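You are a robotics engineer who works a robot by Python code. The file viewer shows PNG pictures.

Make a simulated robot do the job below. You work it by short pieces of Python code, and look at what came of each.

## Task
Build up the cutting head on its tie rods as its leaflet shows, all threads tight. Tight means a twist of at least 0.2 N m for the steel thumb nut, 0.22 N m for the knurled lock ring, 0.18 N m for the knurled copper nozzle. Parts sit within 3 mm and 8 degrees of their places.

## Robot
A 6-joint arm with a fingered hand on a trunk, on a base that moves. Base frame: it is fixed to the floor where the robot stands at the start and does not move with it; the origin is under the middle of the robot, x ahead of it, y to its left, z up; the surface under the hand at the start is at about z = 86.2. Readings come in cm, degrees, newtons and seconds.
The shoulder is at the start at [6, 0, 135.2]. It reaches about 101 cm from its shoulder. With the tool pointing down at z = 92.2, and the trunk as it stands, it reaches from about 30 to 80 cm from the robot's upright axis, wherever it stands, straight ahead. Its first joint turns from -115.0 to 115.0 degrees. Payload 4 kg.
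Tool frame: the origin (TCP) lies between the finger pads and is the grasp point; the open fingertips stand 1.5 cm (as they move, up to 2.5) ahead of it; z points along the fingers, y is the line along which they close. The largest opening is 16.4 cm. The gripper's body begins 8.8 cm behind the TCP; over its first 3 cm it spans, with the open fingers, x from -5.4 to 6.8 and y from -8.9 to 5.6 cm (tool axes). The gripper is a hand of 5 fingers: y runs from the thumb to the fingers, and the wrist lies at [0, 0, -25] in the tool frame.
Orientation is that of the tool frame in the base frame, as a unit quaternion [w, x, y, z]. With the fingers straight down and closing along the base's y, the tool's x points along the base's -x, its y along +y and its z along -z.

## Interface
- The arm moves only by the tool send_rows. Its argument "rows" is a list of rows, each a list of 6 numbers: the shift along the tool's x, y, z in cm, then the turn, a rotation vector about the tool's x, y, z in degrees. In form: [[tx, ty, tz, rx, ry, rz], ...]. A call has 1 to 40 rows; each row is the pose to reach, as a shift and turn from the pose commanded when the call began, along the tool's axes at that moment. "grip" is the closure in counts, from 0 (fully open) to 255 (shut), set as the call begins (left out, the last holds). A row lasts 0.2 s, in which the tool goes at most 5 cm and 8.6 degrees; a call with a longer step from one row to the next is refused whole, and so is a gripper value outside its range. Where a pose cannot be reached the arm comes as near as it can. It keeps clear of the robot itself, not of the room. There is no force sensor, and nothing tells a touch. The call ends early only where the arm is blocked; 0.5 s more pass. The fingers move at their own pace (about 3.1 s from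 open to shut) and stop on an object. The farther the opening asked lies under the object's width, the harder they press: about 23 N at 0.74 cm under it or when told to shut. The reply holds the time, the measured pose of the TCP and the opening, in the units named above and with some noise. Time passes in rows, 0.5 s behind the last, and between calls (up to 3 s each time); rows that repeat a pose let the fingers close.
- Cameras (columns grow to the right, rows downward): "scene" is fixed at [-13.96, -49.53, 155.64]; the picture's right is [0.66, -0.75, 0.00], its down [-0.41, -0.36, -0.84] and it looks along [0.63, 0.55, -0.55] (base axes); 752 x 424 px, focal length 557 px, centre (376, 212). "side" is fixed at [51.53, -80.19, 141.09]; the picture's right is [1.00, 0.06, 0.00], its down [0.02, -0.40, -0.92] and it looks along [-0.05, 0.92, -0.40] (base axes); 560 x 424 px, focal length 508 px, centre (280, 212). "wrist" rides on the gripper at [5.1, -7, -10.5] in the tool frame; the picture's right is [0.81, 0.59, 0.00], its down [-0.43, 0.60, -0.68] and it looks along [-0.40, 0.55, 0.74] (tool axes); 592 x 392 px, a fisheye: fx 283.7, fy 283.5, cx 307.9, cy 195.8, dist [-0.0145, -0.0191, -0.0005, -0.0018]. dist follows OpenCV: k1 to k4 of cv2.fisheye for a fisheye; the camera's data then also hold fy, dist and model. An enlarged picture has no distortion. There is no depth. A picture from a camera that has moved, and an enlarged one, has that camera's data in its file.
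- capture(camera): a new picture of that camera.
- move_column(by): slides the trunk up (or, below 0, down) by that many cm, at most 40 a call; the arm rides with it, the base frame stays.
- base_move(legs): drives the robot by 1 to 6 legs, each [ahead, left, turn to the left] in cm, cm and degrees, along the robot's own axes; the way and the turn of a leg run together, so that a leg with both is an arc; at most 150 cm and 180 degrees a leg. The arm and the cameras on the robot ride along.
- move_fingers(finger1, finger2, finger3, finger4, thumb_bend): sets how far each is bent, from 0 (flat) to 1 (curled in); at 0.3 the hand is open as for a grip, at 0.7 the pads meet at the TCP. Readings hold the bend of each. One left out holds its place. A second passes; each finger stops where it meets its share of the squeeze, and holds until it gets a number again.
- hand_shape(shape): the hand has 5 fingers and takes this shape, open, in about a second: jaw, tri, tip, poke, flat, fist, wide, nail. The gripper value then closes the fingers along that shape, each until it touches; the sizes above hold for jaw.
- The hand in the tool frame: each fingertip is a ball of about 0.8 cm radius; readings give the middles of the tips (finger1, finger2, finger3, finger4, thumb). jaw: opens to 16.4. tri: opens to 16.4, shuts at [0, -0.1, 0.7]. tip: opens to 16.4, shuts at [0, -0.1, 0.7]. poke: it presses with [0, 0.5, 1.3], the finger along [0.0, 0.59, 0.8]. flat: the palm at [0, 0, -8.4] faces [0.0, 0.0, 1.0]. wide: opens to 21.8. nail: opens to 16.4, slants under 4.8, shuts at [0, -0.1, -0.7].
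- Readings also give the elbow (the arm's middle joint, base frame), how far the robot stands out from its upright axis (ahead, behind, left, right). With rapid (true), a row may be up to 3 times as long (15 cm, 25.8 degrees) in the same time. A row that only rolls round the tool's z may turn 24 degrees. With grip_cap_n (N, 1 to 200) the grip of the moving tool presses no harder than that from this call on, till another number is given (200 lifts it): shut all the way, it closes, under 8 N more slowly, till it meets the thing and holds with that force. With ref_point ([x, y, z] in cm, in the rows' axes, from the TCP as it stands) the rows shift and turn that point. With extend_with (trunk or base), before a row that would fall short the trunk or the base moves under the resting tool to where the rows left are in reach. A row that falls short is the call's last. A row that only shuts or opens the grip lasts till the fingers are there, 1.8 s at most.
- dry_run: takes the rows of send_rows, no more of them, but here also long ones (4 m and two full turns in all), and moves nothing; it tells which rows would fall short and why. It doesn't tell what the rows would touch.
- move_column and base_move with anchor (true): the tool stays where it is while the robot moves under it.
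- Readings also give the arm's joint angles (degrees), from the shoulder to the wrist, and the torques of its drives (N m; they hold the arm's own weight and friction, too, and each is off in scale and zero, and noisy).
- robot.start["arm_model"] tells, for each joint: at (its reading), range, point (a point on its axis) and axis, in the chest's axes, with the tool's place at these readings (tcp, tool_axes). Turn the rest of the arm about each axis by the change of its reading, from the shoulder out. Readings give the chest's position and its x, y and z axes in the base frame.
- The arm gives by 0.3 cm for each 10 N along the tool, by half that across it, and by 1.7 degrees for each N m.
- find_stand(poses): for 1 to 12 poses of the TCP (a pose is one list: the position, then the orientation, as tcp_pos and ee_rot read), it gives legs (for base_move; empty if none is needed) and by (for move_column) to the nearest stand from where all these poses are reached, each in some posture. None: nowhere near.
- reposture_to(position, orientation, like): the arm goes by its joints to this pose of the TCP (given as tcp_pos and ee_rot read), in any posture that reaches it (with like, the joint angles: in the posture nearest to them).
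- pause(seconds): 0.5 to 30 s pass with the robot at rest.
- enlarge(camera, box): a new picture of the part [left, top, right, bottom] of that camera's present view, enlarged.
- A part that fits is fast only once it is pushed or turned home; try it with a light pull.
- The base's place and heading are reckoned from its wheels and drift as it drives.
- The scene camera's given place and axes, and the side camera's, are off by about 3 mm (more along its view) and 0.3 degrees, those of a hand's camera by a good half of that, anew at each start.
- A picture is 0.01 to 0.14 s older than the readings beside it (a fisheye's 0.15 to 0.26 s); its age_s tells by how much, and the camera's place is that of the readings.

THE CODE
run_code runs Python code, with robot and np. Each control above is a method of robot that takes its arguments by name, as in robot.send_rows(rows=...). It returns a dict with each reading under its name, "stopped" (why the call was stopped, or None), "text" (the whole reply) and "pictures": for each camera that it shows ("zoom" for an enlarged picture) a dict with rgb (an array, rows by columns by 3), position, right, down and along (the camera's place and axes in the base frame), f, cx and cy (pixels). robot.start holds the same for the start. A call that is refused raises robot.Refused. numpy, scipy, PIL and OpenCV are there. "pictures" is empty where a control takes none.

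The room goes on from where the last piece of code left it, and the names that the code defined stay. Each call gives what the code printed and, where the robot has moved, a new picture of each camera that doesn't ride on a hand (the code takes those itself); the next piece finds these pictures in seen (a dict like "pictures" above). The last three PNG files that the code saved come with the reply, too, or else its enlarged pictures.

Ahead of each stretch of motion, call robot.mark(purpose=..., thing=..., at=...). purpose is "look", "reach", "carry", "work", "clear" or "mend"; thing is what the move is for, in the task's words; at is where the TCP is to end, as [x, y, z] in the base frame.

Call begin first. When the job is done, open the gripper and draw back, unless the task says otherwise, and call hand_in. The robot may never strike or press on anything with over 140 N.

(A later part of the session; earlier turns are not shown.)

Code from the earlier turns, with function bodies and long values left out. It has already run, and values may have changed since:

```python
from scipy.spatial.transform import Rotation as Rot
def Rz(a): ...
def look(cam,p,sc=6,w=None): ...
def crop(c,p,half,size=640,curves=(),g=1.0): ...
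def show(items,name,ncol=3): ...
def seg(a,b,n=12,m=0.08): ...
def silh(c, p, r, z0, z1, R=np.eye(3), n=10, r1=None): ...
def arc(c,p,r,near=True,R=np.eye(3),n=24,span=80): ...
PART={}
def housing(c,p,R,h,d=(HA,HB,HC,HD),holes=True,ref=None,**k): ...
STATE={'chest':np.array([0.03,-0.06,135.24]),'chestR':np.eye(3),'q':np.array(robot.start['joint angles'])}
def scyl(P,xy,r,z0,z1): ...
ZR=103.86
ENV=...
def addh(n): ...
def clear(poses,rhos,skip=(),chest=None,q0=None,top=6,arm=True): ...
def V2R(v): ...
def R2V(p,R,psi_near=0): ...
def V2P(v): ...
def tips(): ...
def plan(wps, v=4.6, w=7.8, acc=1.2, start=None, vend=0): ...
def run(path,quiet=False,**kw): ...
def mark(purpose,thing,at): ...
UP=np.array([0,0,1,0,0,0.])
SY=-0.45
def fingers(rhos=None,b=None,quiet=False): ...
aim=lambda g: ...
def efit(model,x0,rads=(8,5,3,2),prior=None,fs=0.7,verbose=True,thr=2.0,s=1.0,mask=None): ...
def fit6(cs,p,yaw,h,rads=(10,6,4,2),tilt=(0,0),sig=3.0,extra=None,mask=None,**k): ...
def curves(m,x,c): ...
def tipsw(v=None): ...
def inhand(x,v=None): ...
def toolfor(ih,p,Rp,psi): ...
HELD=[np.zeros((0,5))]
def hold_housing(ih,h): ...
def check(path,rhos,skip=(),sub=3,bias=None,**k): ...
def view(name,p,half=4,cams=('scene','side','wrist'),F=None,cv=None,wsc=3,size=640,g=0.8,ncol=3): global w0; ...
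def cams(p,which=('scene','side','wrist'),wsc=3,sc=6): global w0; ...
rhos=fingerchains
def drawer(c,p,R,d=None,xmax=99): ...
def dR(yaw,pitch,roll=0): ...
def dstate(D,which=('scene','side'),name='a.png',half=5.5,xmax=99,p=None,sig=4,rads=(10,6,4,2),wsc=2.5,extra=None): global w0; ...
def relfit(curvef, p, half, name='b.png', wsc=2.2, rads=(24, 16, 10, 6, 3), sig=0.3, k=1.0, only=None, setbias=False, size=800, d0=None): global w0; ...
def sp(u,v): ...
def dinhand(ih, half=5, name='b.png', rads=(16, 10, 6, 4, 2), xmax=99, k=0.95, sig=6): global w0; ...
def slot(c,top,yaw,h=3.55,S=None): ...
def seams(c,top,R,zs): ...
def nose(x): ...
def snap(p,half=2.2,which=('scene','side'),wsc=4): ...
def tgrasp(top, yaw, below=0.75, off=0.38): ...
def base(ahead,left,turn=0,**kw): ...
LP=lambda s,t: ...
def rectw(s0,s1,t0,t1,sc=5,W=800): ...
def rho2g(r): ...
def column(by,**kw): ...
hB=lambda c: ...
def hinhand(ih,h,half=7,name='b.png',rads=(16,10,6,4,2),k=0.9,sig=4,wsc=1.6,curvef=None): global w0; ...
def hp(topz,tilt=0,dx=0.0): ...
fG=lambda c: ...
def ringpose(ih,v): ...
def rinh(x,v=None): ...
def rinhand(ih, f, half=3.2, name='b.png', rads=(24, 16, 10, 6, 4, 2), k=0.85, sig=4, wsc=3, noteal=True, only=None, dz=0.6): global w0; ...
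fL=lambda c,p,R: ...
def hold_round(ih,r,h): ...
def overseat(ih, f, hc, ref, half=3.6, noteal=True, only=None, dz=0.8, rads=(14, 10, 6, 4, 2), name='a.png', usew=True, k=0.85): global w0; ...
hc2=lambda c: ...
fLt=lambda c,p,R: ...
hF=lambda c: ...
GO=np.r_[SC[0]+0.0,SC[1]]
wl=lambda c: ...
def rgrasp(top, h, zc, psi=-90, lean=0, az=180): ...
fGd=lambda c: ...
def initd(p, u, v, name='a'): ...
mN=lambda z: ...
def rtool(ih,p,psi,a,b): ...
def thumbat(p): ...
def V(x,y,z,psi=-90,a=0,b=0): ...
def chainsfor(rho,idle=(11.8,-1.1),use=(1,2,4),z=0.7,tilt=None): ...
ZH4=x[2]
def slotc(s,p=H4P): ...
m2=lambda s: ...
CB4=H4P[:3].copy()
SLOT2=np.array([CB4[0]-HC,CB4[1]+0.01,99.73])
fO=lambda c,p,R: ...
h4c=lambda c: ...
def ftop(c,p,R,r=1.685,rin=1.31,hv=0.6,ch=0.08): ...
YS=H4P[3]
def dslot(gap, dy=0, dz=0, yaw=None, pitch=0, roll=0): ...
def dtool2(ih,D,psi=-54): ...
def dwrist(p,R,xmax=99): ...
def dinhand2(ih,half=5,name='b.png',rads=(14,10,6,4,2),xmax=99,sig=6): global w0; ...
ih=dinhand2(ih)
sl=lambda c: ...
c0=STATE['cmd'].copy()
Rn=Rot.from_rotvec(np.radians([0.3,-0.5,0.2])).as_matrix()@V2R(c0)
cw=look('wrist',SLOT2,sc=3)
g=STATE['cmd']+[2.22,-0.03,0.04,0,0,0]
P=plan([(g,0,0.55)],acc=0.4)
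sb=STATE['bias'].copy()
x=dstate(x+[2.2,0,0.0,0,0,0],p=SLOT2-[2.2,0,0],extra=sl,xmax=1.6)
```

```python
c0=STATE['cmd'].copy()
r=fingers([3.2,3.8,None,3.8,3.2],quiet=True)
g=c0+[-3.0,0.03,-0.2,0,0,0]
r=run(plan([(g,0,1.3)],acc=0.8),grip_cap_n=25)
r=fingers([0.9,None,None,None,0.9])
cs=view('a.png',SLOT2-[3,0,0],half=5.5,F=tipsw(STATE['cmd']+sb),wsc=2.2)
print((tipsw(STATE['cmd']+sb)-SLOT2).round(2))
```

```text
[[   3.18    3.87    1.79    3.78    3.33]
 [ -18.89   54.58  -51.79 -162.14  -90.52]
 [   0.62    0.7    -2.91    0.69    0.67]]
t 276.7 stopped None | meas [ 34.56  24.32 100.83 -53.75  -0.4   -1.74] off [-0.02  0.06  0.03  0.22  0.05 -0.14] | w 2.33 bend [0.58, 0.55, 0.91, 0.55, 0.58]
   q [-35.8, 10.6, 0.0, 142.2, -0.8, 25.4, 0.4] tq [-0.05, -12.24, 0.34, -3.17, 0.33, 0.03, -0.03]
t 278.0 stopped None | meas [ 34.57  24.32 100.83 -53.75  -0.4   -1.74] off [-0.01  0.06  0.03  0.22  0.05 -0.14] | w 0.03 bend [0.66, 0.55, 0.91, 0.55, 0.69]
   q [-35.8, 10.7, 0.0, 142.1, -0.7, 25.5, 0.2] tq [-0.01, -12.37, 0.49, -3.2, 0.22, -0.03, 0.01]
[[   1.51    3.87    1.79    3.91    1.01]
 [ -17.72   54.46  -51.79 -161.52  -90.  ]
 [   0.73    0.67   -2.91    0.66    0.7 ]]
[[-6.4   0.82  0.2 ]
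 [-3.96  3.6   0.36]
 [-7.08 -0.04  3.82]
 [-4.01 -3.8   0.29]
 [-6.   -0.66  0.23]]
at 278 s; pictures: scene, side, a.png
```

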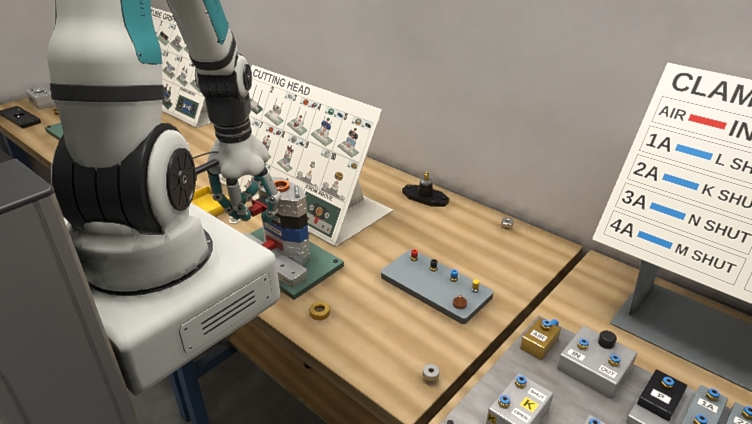

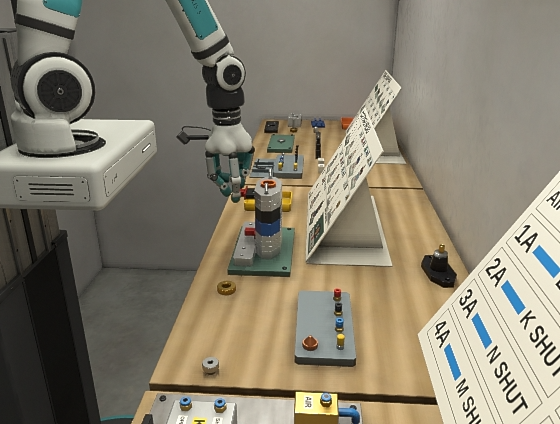

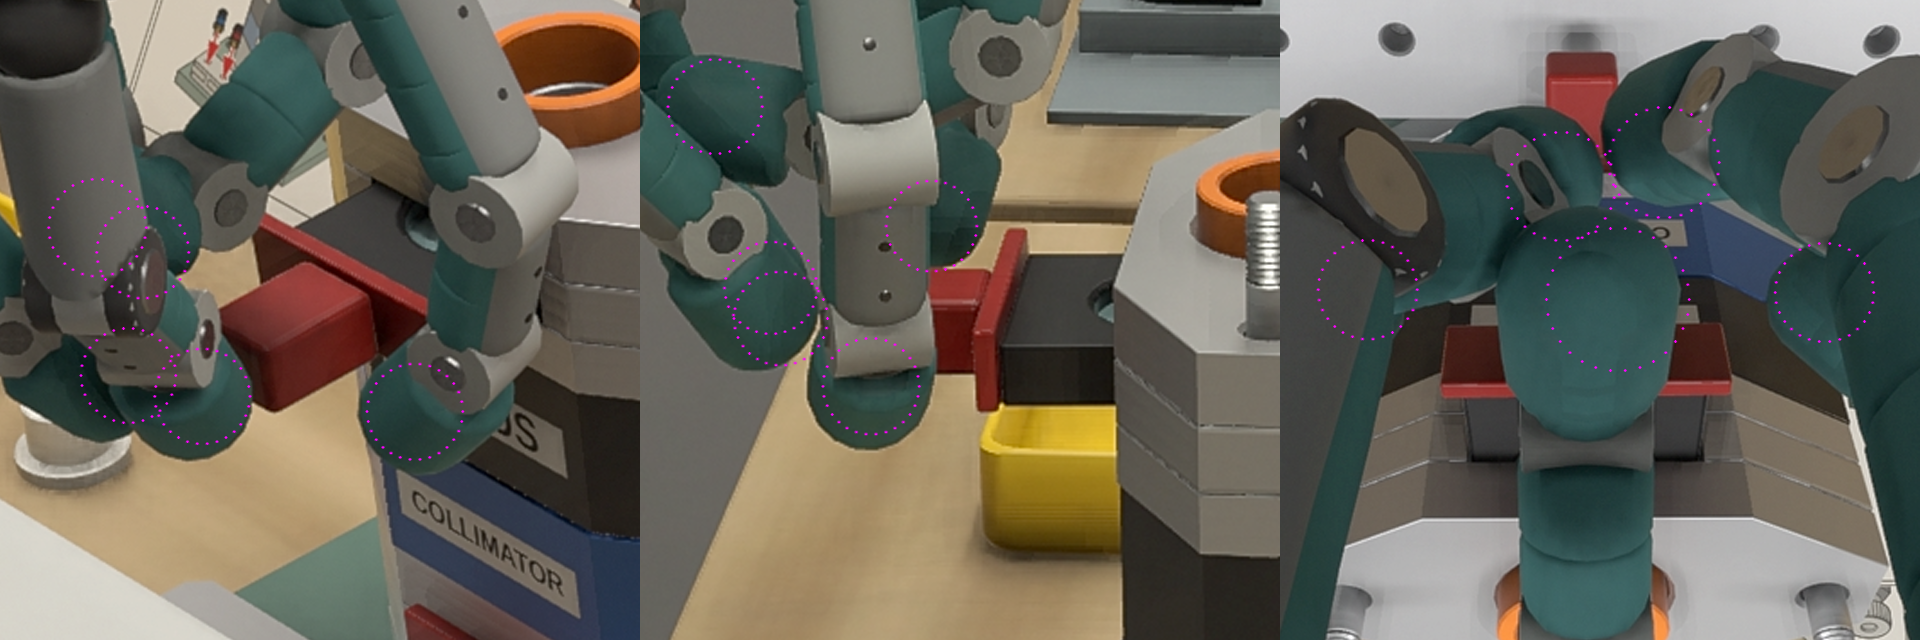

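```python
c0=STATE['cmd'].copy()
r=run(plan([(c0+[2.2,0.05,0,0,0,0],0,0.8),(c0+[2.95,0.05,0,0,0,0],0,0.35)],acc=0.5))
cs=view('a.png',SLOT2-[1,0,0],half=4.5,wsc=2.2)
print(tips())
```

```text
t 279.9 stopped None | meas [ 37.3   24.5  100.78 -53.9   -0.35  -1.59] off [-0.23  0.19 -0.02  0.07  0.1   0.01] | w 0.0 bend [0.68, 0.55, 0.91, 0.55, 0.69]
   q [-33.0, 13.4, 0.0, 138.0, -0.4, 26.9, -2.8] tq [0.12, -14.28, 0.28, -4.14, -0.33, -0.5, 0.04]
[[   1.19    3.87    1.79    3.91    1.11]
 [ -20.11   54.46  -51.79 -161.52  -87.94]
 [   0.64    0.67   -2.91    0.66    0.65]]
at 280 s; pictures: scene, side, a.png
```

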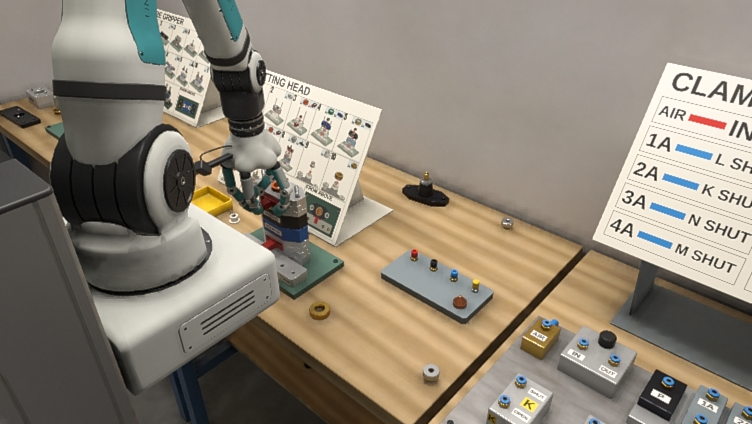

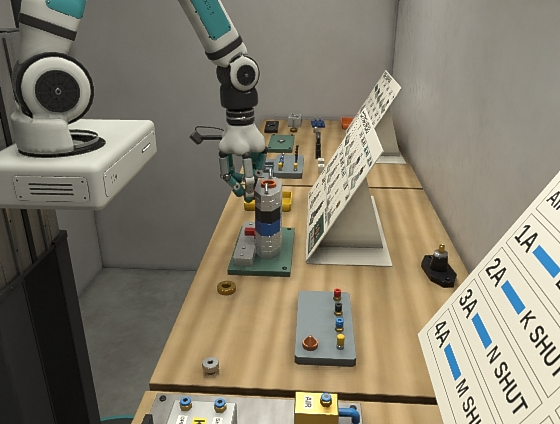

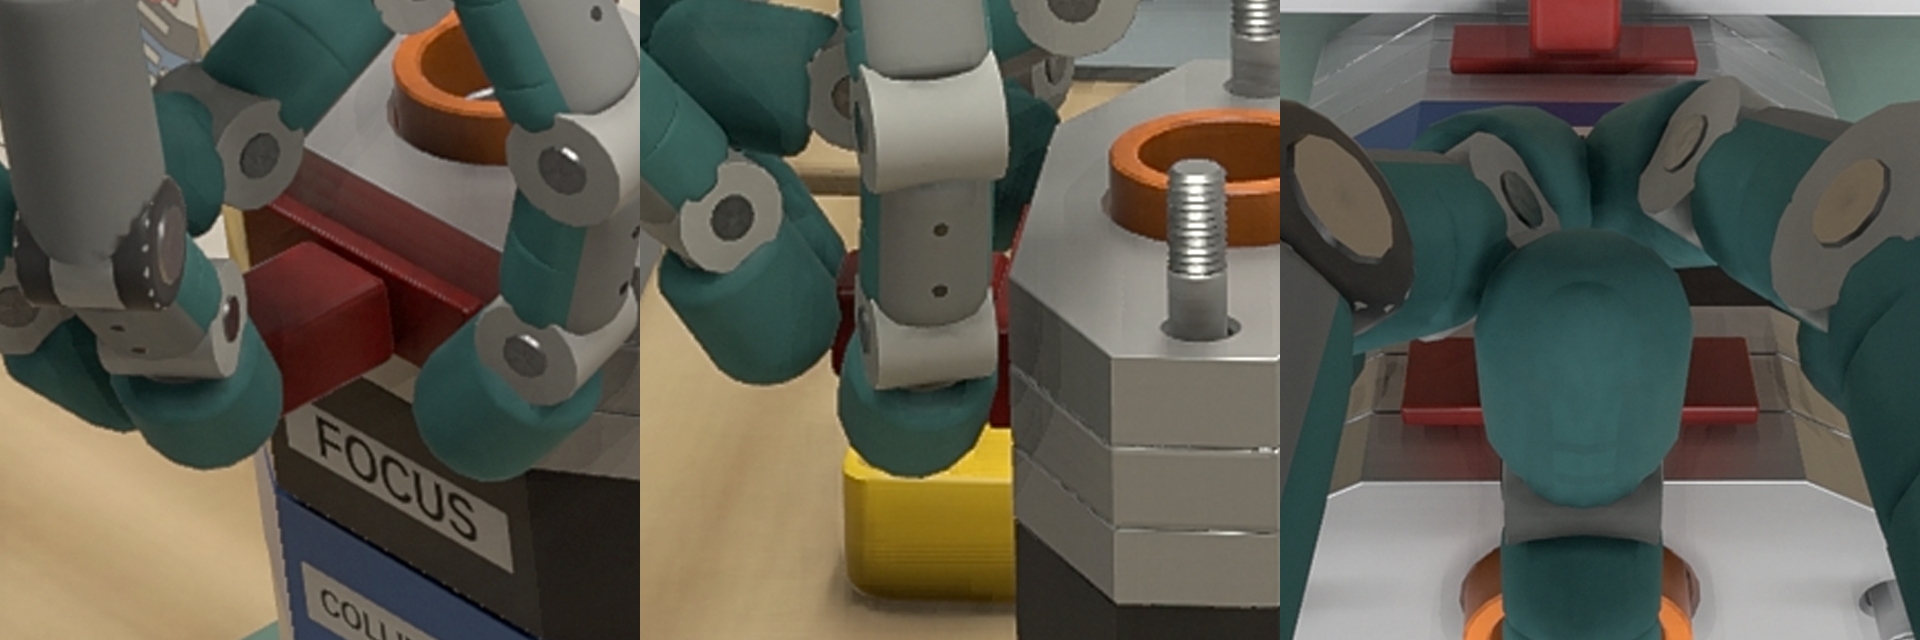

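```python
CAP=PART['cap'].copy()
cs=[look(k,CAP[:3]+[0,0,1.5],sc=6) for k in ('scene','side')]
x,m=fit6(cs,CAP[:3],CAP[3],1.28,extra=lambda c,p,R:[],sig=0.05); print(x)
CAP=x.copy()
show([crop(c,CAP[:3]+[0,0,1.5],7,950,curves=curves(m,x,c),g=0.6) for c in cs],'a.png')
```

```text
fit: n 333 of 400 med 0.60 in1px 0.69
[79.9  17.29 86.22  8.41  0.04 -0.02]
at 280 s; pictures: a.png
```

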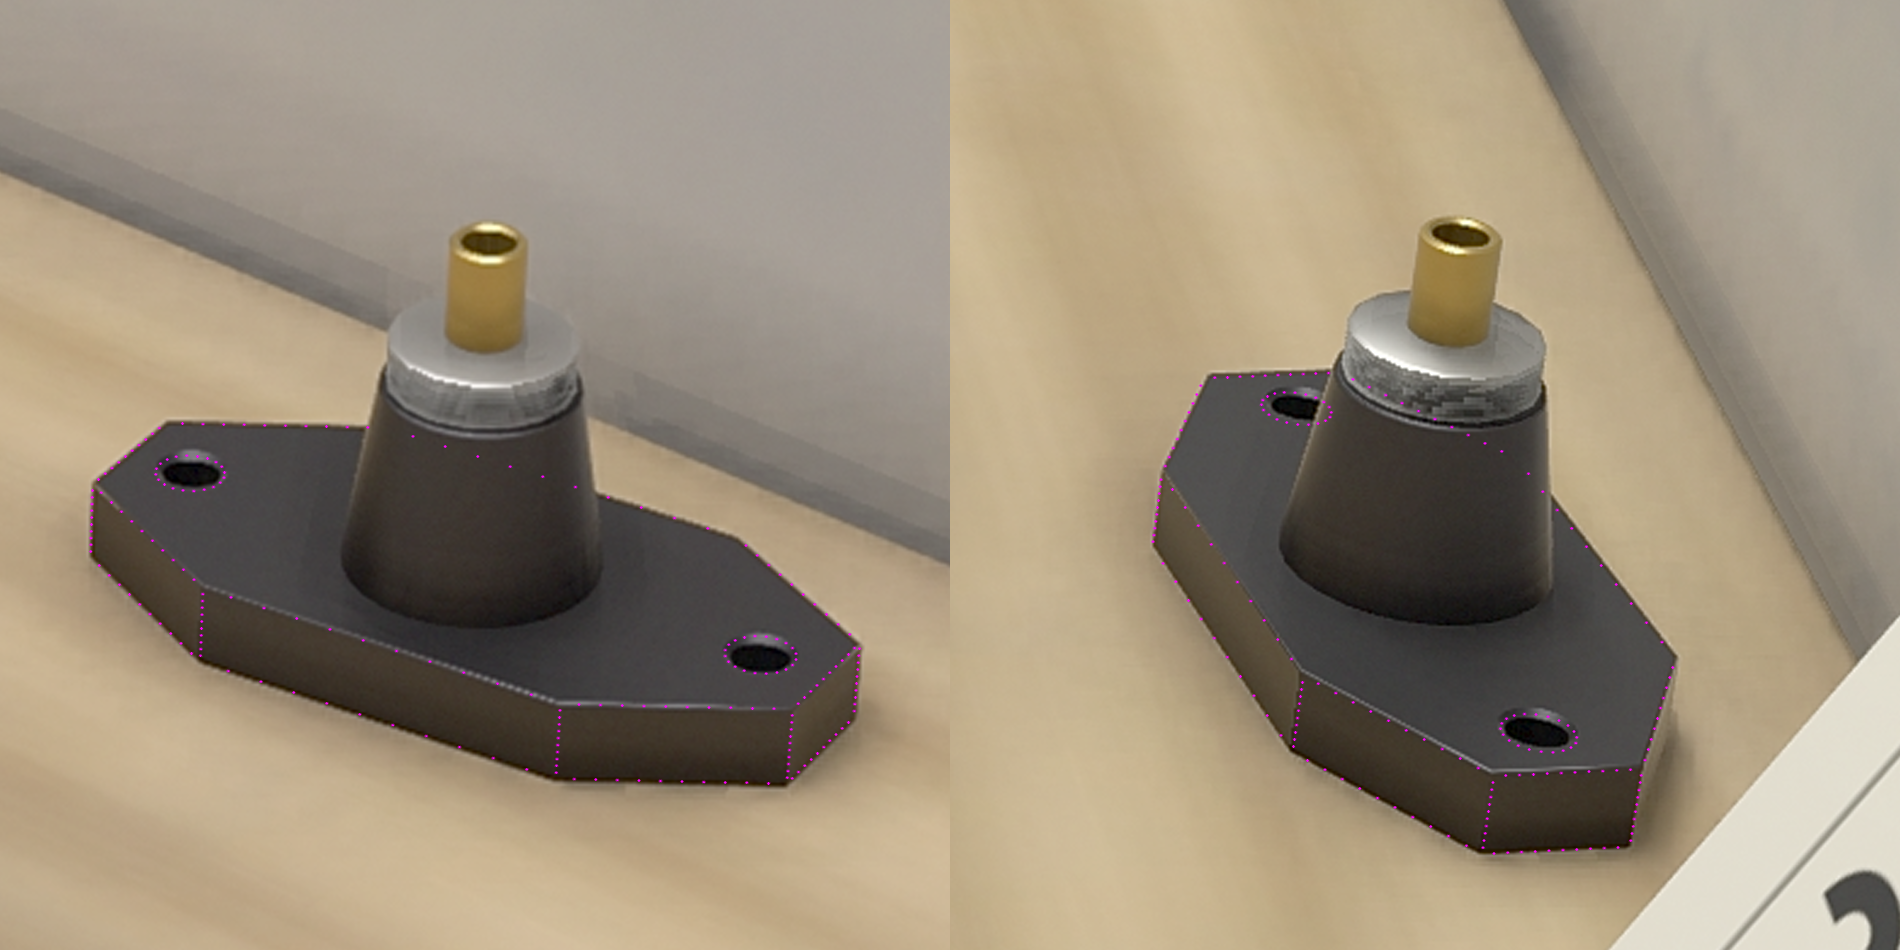

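```python
def cone_s(c,p,R,r0,r1,z0,z1,n=14):
    ax=R[:,2]; d=c['position']-(p+ax*(z0+z1)/2); h=d-ax*(d@ax); L=np.linalg.norm(h); u=h/L; w=np.cross(ax,u); k=(r0-r1)/(z1-z0); rm=(r0+r1)/2
    ca=np.clip((rm-k*(d@ax))/L,-1,1); sa=np.sqrt(1-ca*ca); out=[]
    for s in (1,-1):
        dirv=u*ca+w*s*sa; out.append(seg(p+ax*z0+dirv*r0,p+ax*z1+dirv*r1,n))
    return out
def neckc(c,p,R,N):
    r0,r1,h1,r2,h2,r3,h3=N; ax=R[:,2]
    return cone_s(c,p,R,r0,r1,0,h1)+[arc(c,p,r0,True,R),arc(c,p+ax*h1,r2,True,R)]+silh(c,p,r2,h1+0.1,h2-0.05,R)+[arc(c,p+ax*h2,r2-0.03,True,R),arc(c,p+ax*h2,r3,True,R)]+silh(c,p,r3,h2+0.1,h3-0.05,R)+[arc(c,p+ax*h3,r3-0.04,False,R)]
def m(x):
    R=Rz(x[3]); return [(c,cv) for c in cs for cv in neckc(c,x[:3],R,x[5:])+housing(c,x[:3],R,x[4])]
x=efit(m,np.r_[CAP[:4],1.28,1.88,1.47,2.85,1.37,3.6,0.56,5.3],rads=(10,6,4,2)); print(x)
NECK=x[5:].copy(); HCAP=x[4]; CAP=np.r_[x[:4],0,0]
show([crop(c,CAP[:3]+[0,0,2.2],4.5,950,curves=curves(m,x,c),g=0.6) for c in cs],'a.png')
```

```text
fit: n 704 of 776 med 0.54 in1px 0.77
[79.9  17.28 86.27  8.27  1.36  1.92  1.5   3.11  1.41  3.84  0.55  5.31]
at 280 s; pictures: a.png
```

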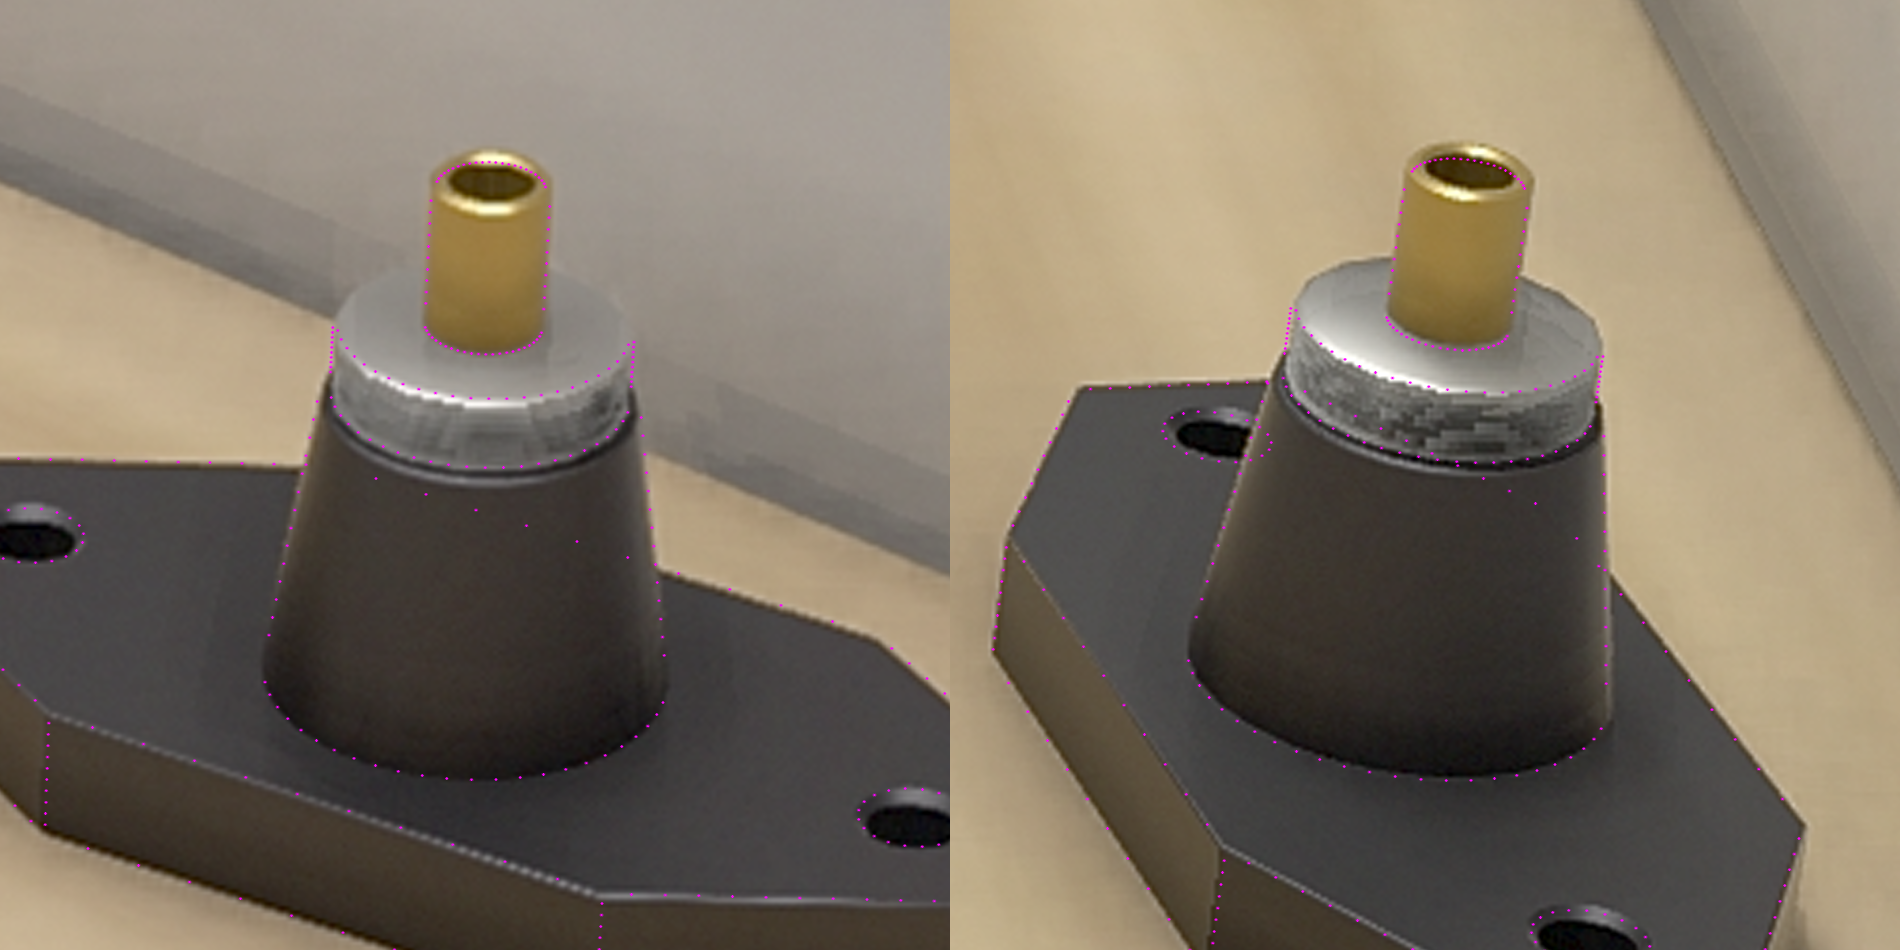

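```python
c0=STATE['cmd'].copy()
r=run([c0+[0.15,0,0,0,0,0],c0+[0.3,0,0,0,0,0]])
up=V(36.6,23.5,107.5,-58)
mark('clear','second drawer',up)
P=plan([(c0+[-1.3,0,0.3,0,0,0],0.8,1.2),(c0+[-1.3,0,4,0,0,0],1.5,2.5),(up,0,3.0)],acc=1.0)
check(P,rhos(),top=4,bias=sb)
r=run(P)
def m(x): return [(c,cv) for c in cs for cv in drawer(c,x[:3],dR(*x[3:6]),xmax=0.02)]
cs=cams(SLOT2-[1,0,0],which=('scene','side'))
x=efit(m,np.r_[SLOT2-[0,0,0.05],YS,0,0],rads=(8,5,3,2),prior=lambda x:(x[3:]-[YS,0,0])/1.0); print(x,x[:3]-SLOT2)
show([crop(c,SLOT2-[1,0,0],4,800,curves=curves(m,x,c),g=0.7) for c in cs],'a.png')
```

```text
t 280.6 stopped None | meas [ 37.34  24.38 100.91 -53.75  -0.3   -1.44] off [-0.49  0.07  0.11  0.22  0.15  0.17] | w 0.0 bend [0.68, 0.55, 0.91, 0.55, 0.69]
   q [-32.7, 13.6, 0.0, 137.8, -0.2, 27.2, -3.3] tq [2.92, -14.59, 0.47, -6.38, -1.34, -1.33, -0.03]
 rows 6 | every row is in reach
 clear: [(0.14, 'stack', 'f2', 0), (1.03, 'ring2', 'f3', 0), (1.77, 'rod2', 'f2', 0), (1.79, 'rod1', 'f4', 0)]
 q end [-32.   3.   0. 137.   0.  40.   0.] min [-34.   3.   0. 137.  -1.  27.  -3.] max [-32.  14.   0. 139.   0.  40.   0.] ik err 0.00
t 282.0 stopped None | meas [ 36.57  23.32 107.62 -57.9   -0.26  -0.01] off [-0.03 -0.18  0.12  0.1  -0.26 -0.01] | w 0.0 bend [0.69, 0.55, 0.91, 0.55, 0.69]
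   q [-32.4, 2.3, 0.0, 137.8, -0.2, 39.9, 0.5] tq [-0.88, -10.52, 0.06, -4.3, 0.05, 0.05, 0.09]
  fit: n 214 of 253 med 0.49 in1px 0.79
[39.79 24.61 99.65 -1.05  0.01  0.08] [ 0.03  0.01 -0.08]
at 282 s; pictures: scene, side, a.png
```

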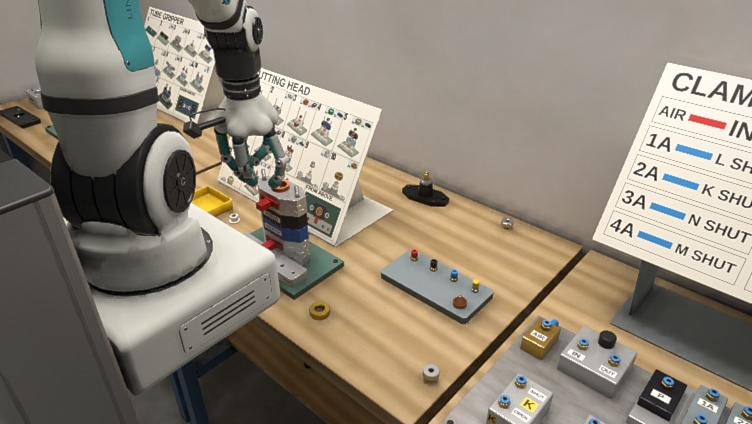

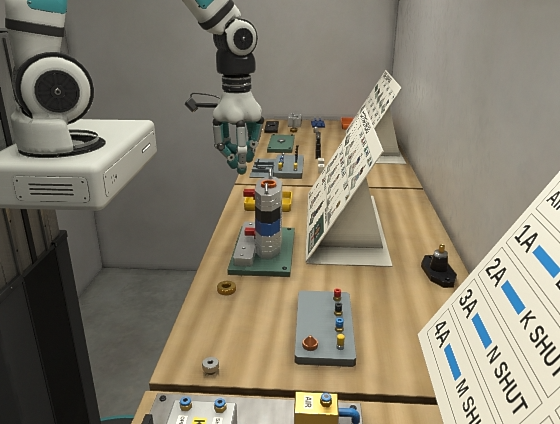

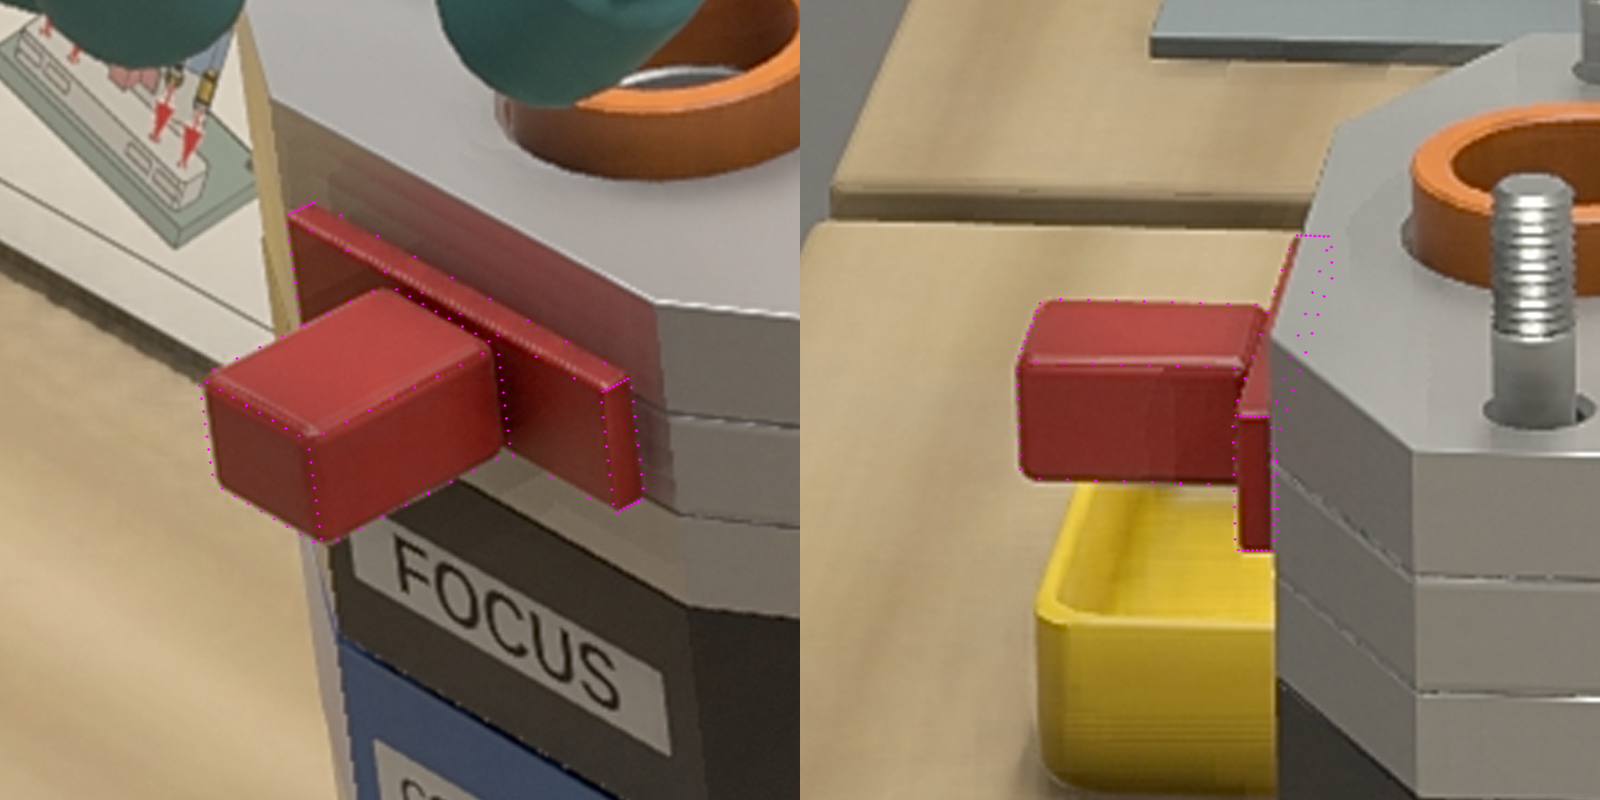

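```python
def sbox(P,lo,hi):
    lo,hi=np.array(lo),np.array(hi); q=abs(P-(lo+hi)/2)-(hi-lo)/2; return np.linalg.norm(np.maximum(q,0),axis=-1)+np.minimum(q.max(-1),0)
ENV['drawerB']=lambda P:np.minimum(sbox(P,[37.03,23.75,99.15],[39.8,25.5,100.45]),sbox(P,[39.4,22.1,99.1],[39.8,27.1,100.6]))
def neckenv(p): 
    p=np.array(p[:3]); return lambda P:np.minimum.reduce([scyl(P,p[:2],1.92-0.42*(k+0.5)/6,p[2]+3.11*k/6,p[2]+3.11*(k+1)/6) for k in range(6)]+[scyl(P,p[:2],1.41,p[2],p[2]+3.84),scyl(P,p[:2],0.56,p[2],p[2]+5.42)])
ENV['neck']=neckenv(CAP); PART['cap'][:4]=CAP[:4]; addh('cap')
vg=V(CAP[0],CAP[1],CAP[2]+1.6+0.7,-88); STATE['bias']=np.array([-0.05,0.28,-0.18,0,0,0.])
hov=aim(vg+UP*2.5)
wps=[(V(42,16,109,-66),5),(V(62,3,106,-82),8),(V(77.5,11,99,-88),5),(hov+[-0.1,0,4.5,0,0,0],2.5,3.0),(hov,0,1.5)]
P=plan(wps,acc=1.1)
check(P,chainsfor(3.5),top=7); print(STATE['r'].get('shape'))
clear([V2P(vg)],chainsfor(3.5),top=5)
```

```text
rows 19 | every row is in reach
Traceback (most recent call last):
  File "code237", line 11, in <module>
    check(P,chainsfor(3.5),top=7); print(STATE['r'].get('shape'))
    ~~~~~^^^^^^^^^^^^^^^^^^^^^^^^
  File "code48", line 6, in check
    return clear([V2P(x) for x in D],rhos,skip,**k)
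  File "code140", line 3, in <lambda>
    ENV['leaflet']=lambda P:sbox(P,np.array([58.8,40.6,98.35]),np.array([0.3,21.3,15.3]),Ry(29.5))
                            ~~~~^^^^^^^^^^^^^^^^^^^^^^^^^^^^^^^^^^^^^^^^^^^^^^^^^^^^^^^^^^^^^^^^^^
TypeError: sbox() takes 3 positional arguments but 4 were given
at 282 s; pictures: scene, side
```

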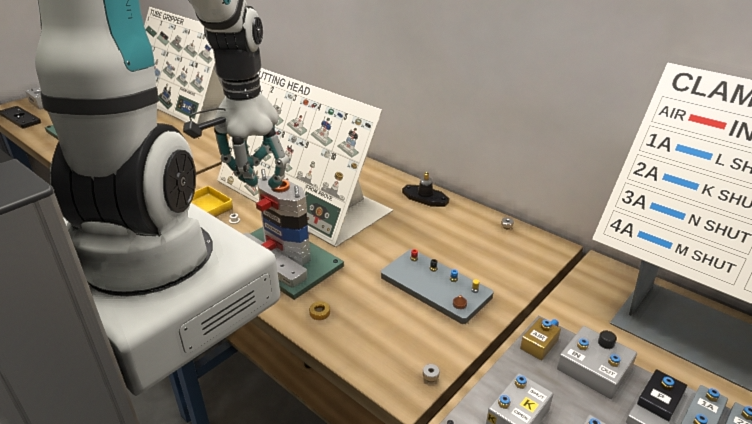

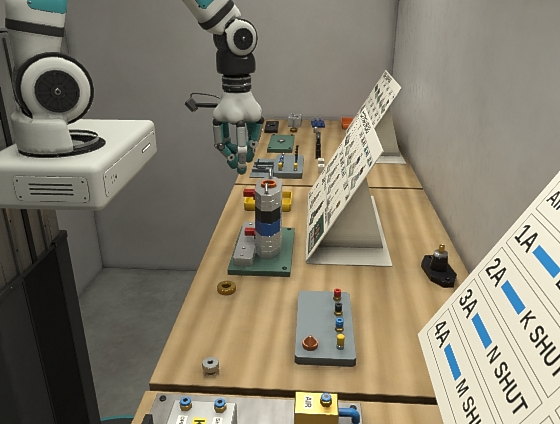

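```python
def sbox(P,c,h,R=None):
    q=np.asarray(P)-c; q=abs(q if R is None else q@R)-h; return np.linalg.norm(np.maximum(q,0),axis=-1)+np.minimum(q.max(-1),0)
def bx2(P,lo,hi): lo,hi=np.array(lo),np.array(hi); return sbox(P,(lo+hi)/2,(hi-lo)/2)
ENV['drawerB']=lambda P:np.minimum(bx2(P,[37.03,23.75,99.15],[39.8,25.5,100.45]),bx2(P,[39.4,22.1,99.1],[39.8,27.1,100.6]))
T=dict(leaflet=[[66.3,30,111.6],[51.3,30,85.2],[60,17.3,100.4]],holder=[[55,0,86.62],[60.65,0,86]],manifold=[[37.4,20,88.34],[37.4,20,89.34]],drawerA=[[37.07,24.67,90],[36.07,24.67,90]],plate=[[46,24,86]],foot=[[70.4,40,85.1],[72.4,40,85.1]],sign=[[70,-27,105]],tray=[[43,55,87]])
for k,v in T.items(): print(k,ENV[k](np.array(v,float)).round(2))
check(P,chainsfor(3.5),top=7); print(STATE['r'].get('shape'))
clear([V2P(vg)],chainsfor(3.5),top=5)
```

```text
leaflet [-0.07 -0.16  2.  ]
holder [0. 1.]
manifold [-0.01  0.99]
drawerA [0. 1.]
plate [-0.35]
foot [-0.2  1.4]
sign [1.66]
tray [-0.8]
 rows 19 | every row is in reach
 clear: [(0.76, 'wall', 'f3', 57), (1.31, 'neck', 'f2', 57), (1.41, 'leaflet', 'f1', 33), (2.57, 'rod1', 'f3', 8), (3.3, 'cap', 'f3', 57), (3.53, 'ring2', 'f3', 0), (4.25, 'stack', 'f3', 0)]
 q end [-9. 77.  0. 39.  0. 64.  7.] min [-33.   3.   0.  39.   0.  39. -10.] max [ -0.  77.   0. 138.   0.  65.   7.] ik err 0.00
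fingers
 clear: [(0.76, 'wall', 'f3', 0), (0.8, 'cap', 'f3', 0), (0.96, 'neck', 'f2', 0), (2.03, 'table', 'f2', 0), (3.96, 'leaflet', 'forearm', 0)]
 q end [-9. 81.  0. 36.  0. 64.  7.] min [-9. 81.  0. 36.  0. 64.  7.] max [-9. 81.  0. 36.  0. 64.  7.] ik err 0.00
at 282 s; pictures: scene, side
```

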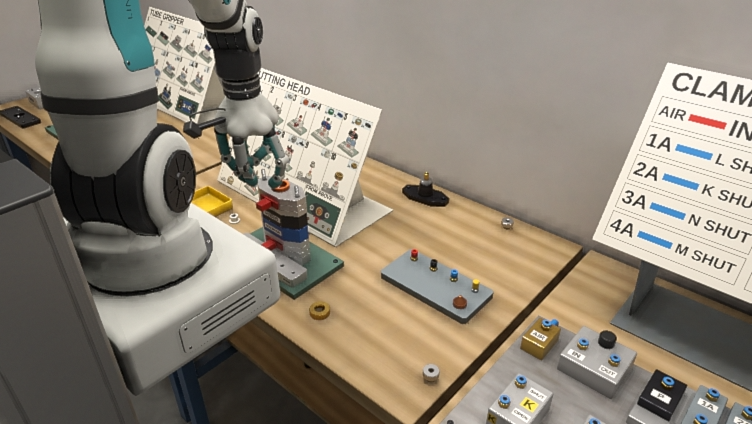

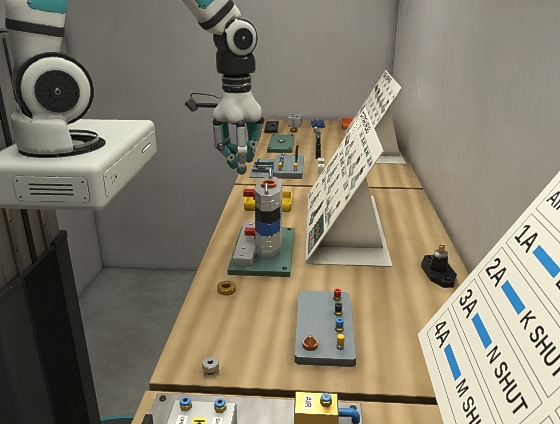

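```python
hov=aim(vg+UP*5)
wps=[(V(42,15,109,-66),5),(V(63,1.5,106,-82),8),(V(78,10,100,-88),5),(hov+[-0.2,0,3,0,0,0],2,3.0),(hov,0,1.8)]
P=plan(wps,acc=1.1)
check(P,chainsfor(3.5),top=4)
mark('reach','black cap',vg)
r=run(P,grip=rho2g(3.5),grip_cap_n=40); print(tips(),r.get('shape'))
capc=lambda c,p,R:neckc(c,p,R,NECK)[:-1]+housing(c,p,R,1.3)
t=relfit(lambda c:capc(c,CAP[:3],Rz(CAP[3])),CAP[:3]+[0,0,1],7.5,wsc=1.6,k=0.85)
```

```text
rows 18 | every row is in reach
 clear: [(0.76, 'wall', 'f3', 54), (2.37, 'neck', 'f2', 54), (2.53, 'rod1', 'f3', 7), (2.77, 'leaflet', 'cam', 41)]
 q end [-9. 74.  0. 40.  0. 65.  7.] min [-33.   3.   0.  40.   0.  39. -12.] max [  1.  74.   0. 138.   0.  66.   7.] ik err 0.00
t 286.4 stopped None | meas [ 79.76  16.9   93.73 -88.22  -0.16   0.16] off [-0.19 -0.1  -0.02 -0.22 -0.16  0.16] | w 5.33 bend [0.0, 0.57, 0.57, 0.0, 0.57]
   q [-9.3, 72.8, 0.0, 42.7, 0.0, 64.6, 7.4] tq [-0.06, -30.13, -0.06, -6.0, 0.24, 0.02, 0.02]
[[  11.83    3.51    3.41   11.81    3.46]
 [ -17.82   52.87  126.3  -161.64  -89.5 ]
 [  -1.1     0.71    0.7    -1.14    0.69]] tri
  fit: n 278 of 334 med 0.34 in1px 0.90
  camera moved by [ 0.07  0.4  -0.23] true [ 79.89  17.25  93.59 -87.98  -0.15   0.21] true-cmd [-0.06  0.25 -0.16  0.02 -0.15  0.21]
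at 286 s; pictures: scene, side, b.png
```

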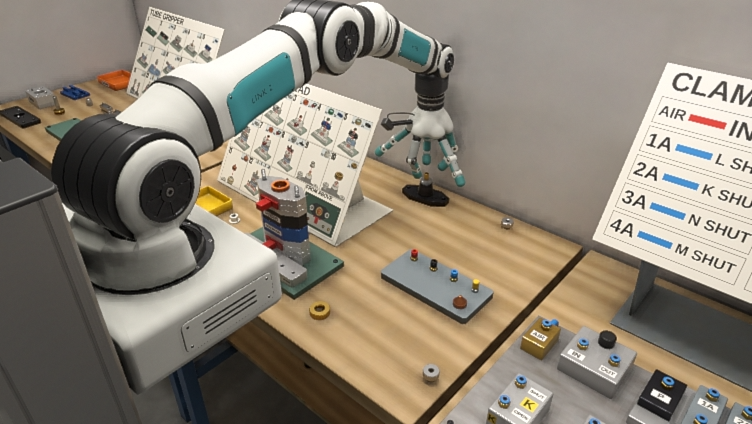

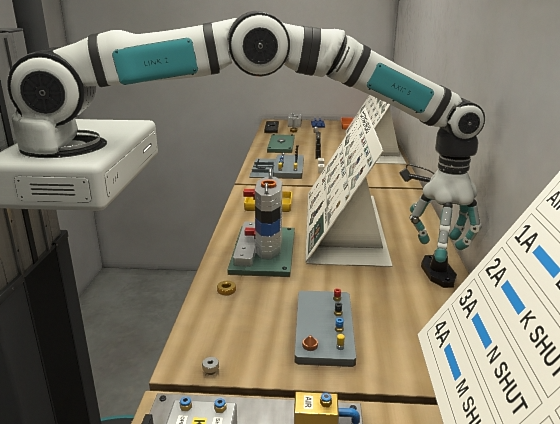

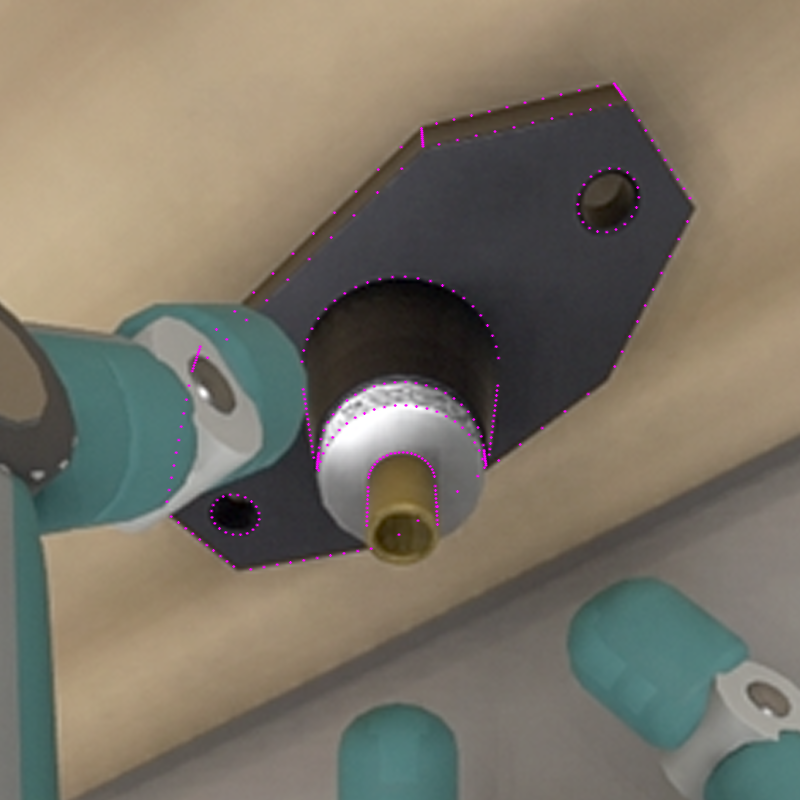

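```python
STATE['bias']=np.array([-0.03,0.25,-0.16,0,-0.1,0.15])
g=aim(vg)
r=run(plan([(g,0,1.6)],acc=0.8),quiet=True)
r=run([g],grip=228,grip_cap_n=14); print(tips())
ih=inhand(CAP)
def capinhand(ih,name='b.png',rads=(14,10,6,4,2),k=0.85):
    return hinhand(ih,1.3,half=7.5,name=name,rads=rads,k=k,curvef=lambda c,p,R:capc(c,p,R))
ih=capinhand(ih,name=None)
mark('carry','black cap',[CB4[0],CB4[1],ZH4+1.3+2.3])
r=run(plan([(g+[-0.3,0,3,0,0,0],0,1.2)],acc=0.6))
ih=capinhand(ih)
```

```text
t 290.2 stopped None | meas [ 79.8   16.91  88.68 -88.06   0.24  -0.09] off [-0.13 -0.12 -0.05 -0.06  0.14  0.06] | w 3.15 bend [0.23, 0.63, 0.63, 0.27, 0.62]
   q [-9.2, 78.7, 0.0, 38.9, 0.3, 62.3, 7.2] tq [-0.23, -33.14, 0.22, -6.92, 0.22, -0.17, -0.05]
[[   9.76    2.27    2.39    9.37    2.18]
 [ -18.08   52.88  126.82 -162.11  -90.26]
 [   0.37    0.53    0.52    0.44    0.56]]
  fit: n 232 of 334 med 0.29 in1px 0.86
  tips on part [[-2.03, 9.52, 1.87], [1.95, 1.15, 1.68], [1.76, -1.64, 1.68], [-3.79, -8.59, 1.74], [-2.16, 0.2, 1.65]] 
  in an upright hand: [-0.01  0.01 -2.21  6.   -0.21 -0.02]
t 291.7 stopped None | meas [ 79.76  17.08  91.97 -88.06   0.24  -0.09] off [ 0.13  0.05  0.24 -0.06  0.14  0.06] | w 3.13 bend [0.27, 0.63, 0.63, 0.27, 0.62]
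   q [-9.4, 73.9, 0.0, 43.4, 0.3, 62.5, 7.4] tq [-0.06, -33.26, -0.15, -7.33, 0.2, -0.07, -0.05]
  fit: n 235 of 334 med 0.32 in1px 0.86
  tips on part [[-2.08, 9.16, 1.95], [1.92, 1.23, 1.75], [1.77, -1.57, 1.77], [-3.66, -8.61, 1.57], [-2.18, 0.21, 1.67]] 
  in an upright hand: [-0.03 -0.06 -2.28  5.03 -1.31  1.19]
at 292 s; pictures: scene, side, b.png
```

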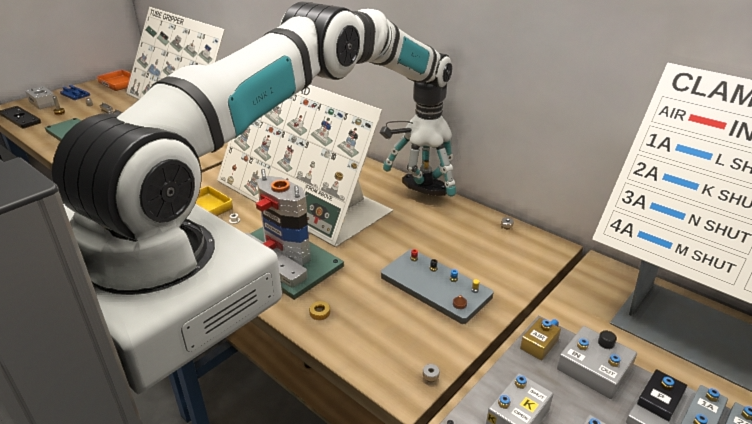

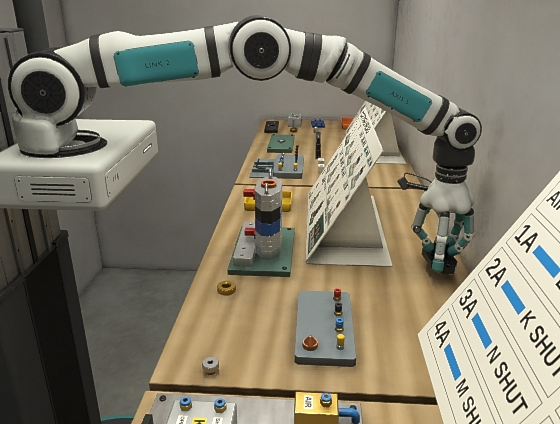

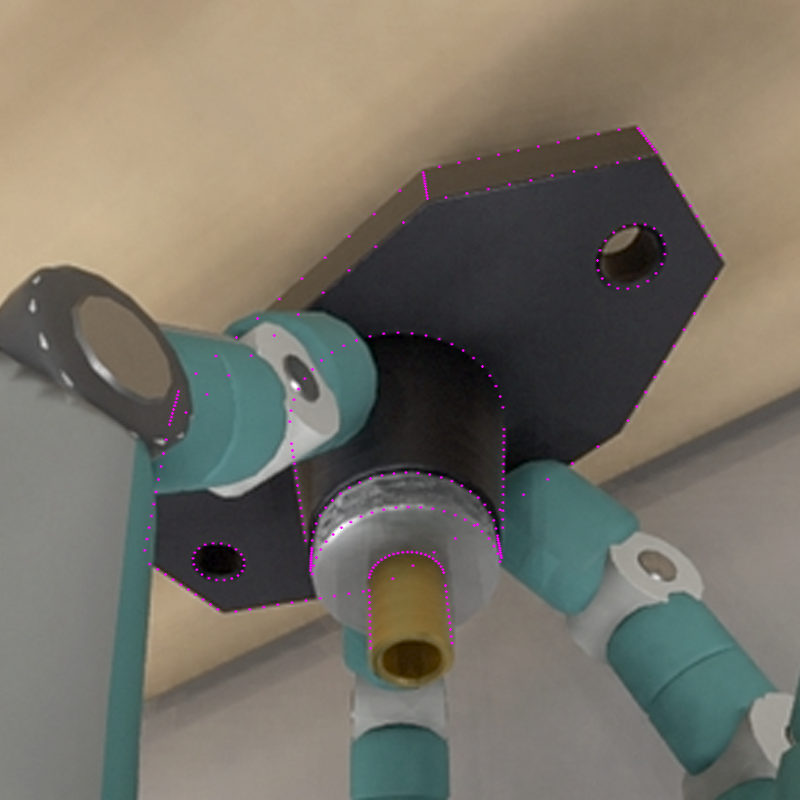

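```python
ENV.pop('cap'); ENV.pop('neck'); hold_housing(ih,1.3)
STATE['bias']=np.array([-0.08,0.28,-0.08,0,0,0.])
def cp(topz,dx=0,dy=0): return toolfor(ih,[GO[0]+dx,GO[1]+dy,topz],Rz(SY),-95)
hv=cp(ZR+0.7+1.3); print(hv)
c0=STATE['cmd'].copy()
wps=[(c0+[-0.4,-1,4,0,0,0],2,2.5),(V(77,7,102,-89),5),(V(60,2,110,-92),8),(V(44,16,113.5,-95),6),(aim(hv)+[0,-0.5,4,0,0,0],2,2.5),(aim(hv),0,1.3)]
P=plan(wps,acc=0.9)
check(P,rhos(),top=6)
check(P,chainsfor(2.3),top=3)
```

```text
[ 42.55  24.68 108.14 -95.48   1.31  -1.19]
 rows 21 | every row is in reach
 clear: [(1.35, 'rod1', 'held', 63), (1.35, 'rod2', 'held', 63), (1.61, 'wall', 'f3', 0), (2.15, 'ring2', 'held', 63), (2.9, 'table', 'held', 0), (2.99, 'stack', 'held', 63)]
 q end [-29.   8.   0. 129.   1.  41.  34.] min [-29.   1.   0.  44.   0.  41.  -0.] max [  1.  74.   0. 129.   1.  63.  34.] ik err 0.00
 rows 21 | every row is in reach
 clear: [(1.35, 'rod1', 'held', 63), (1.35, 'rod2', 'held', 63), (1.75, 'wall', 'palm', 0)]
 q end [-29.   8.   0. 129.   1.  41.  34.] min [-29.   1.   0.  44.   0.  41.  -0.] max [  1.  74.   0. 129.   1.  63.  34.] ik err 0.00
at 292 s; pictures: scene, side
```

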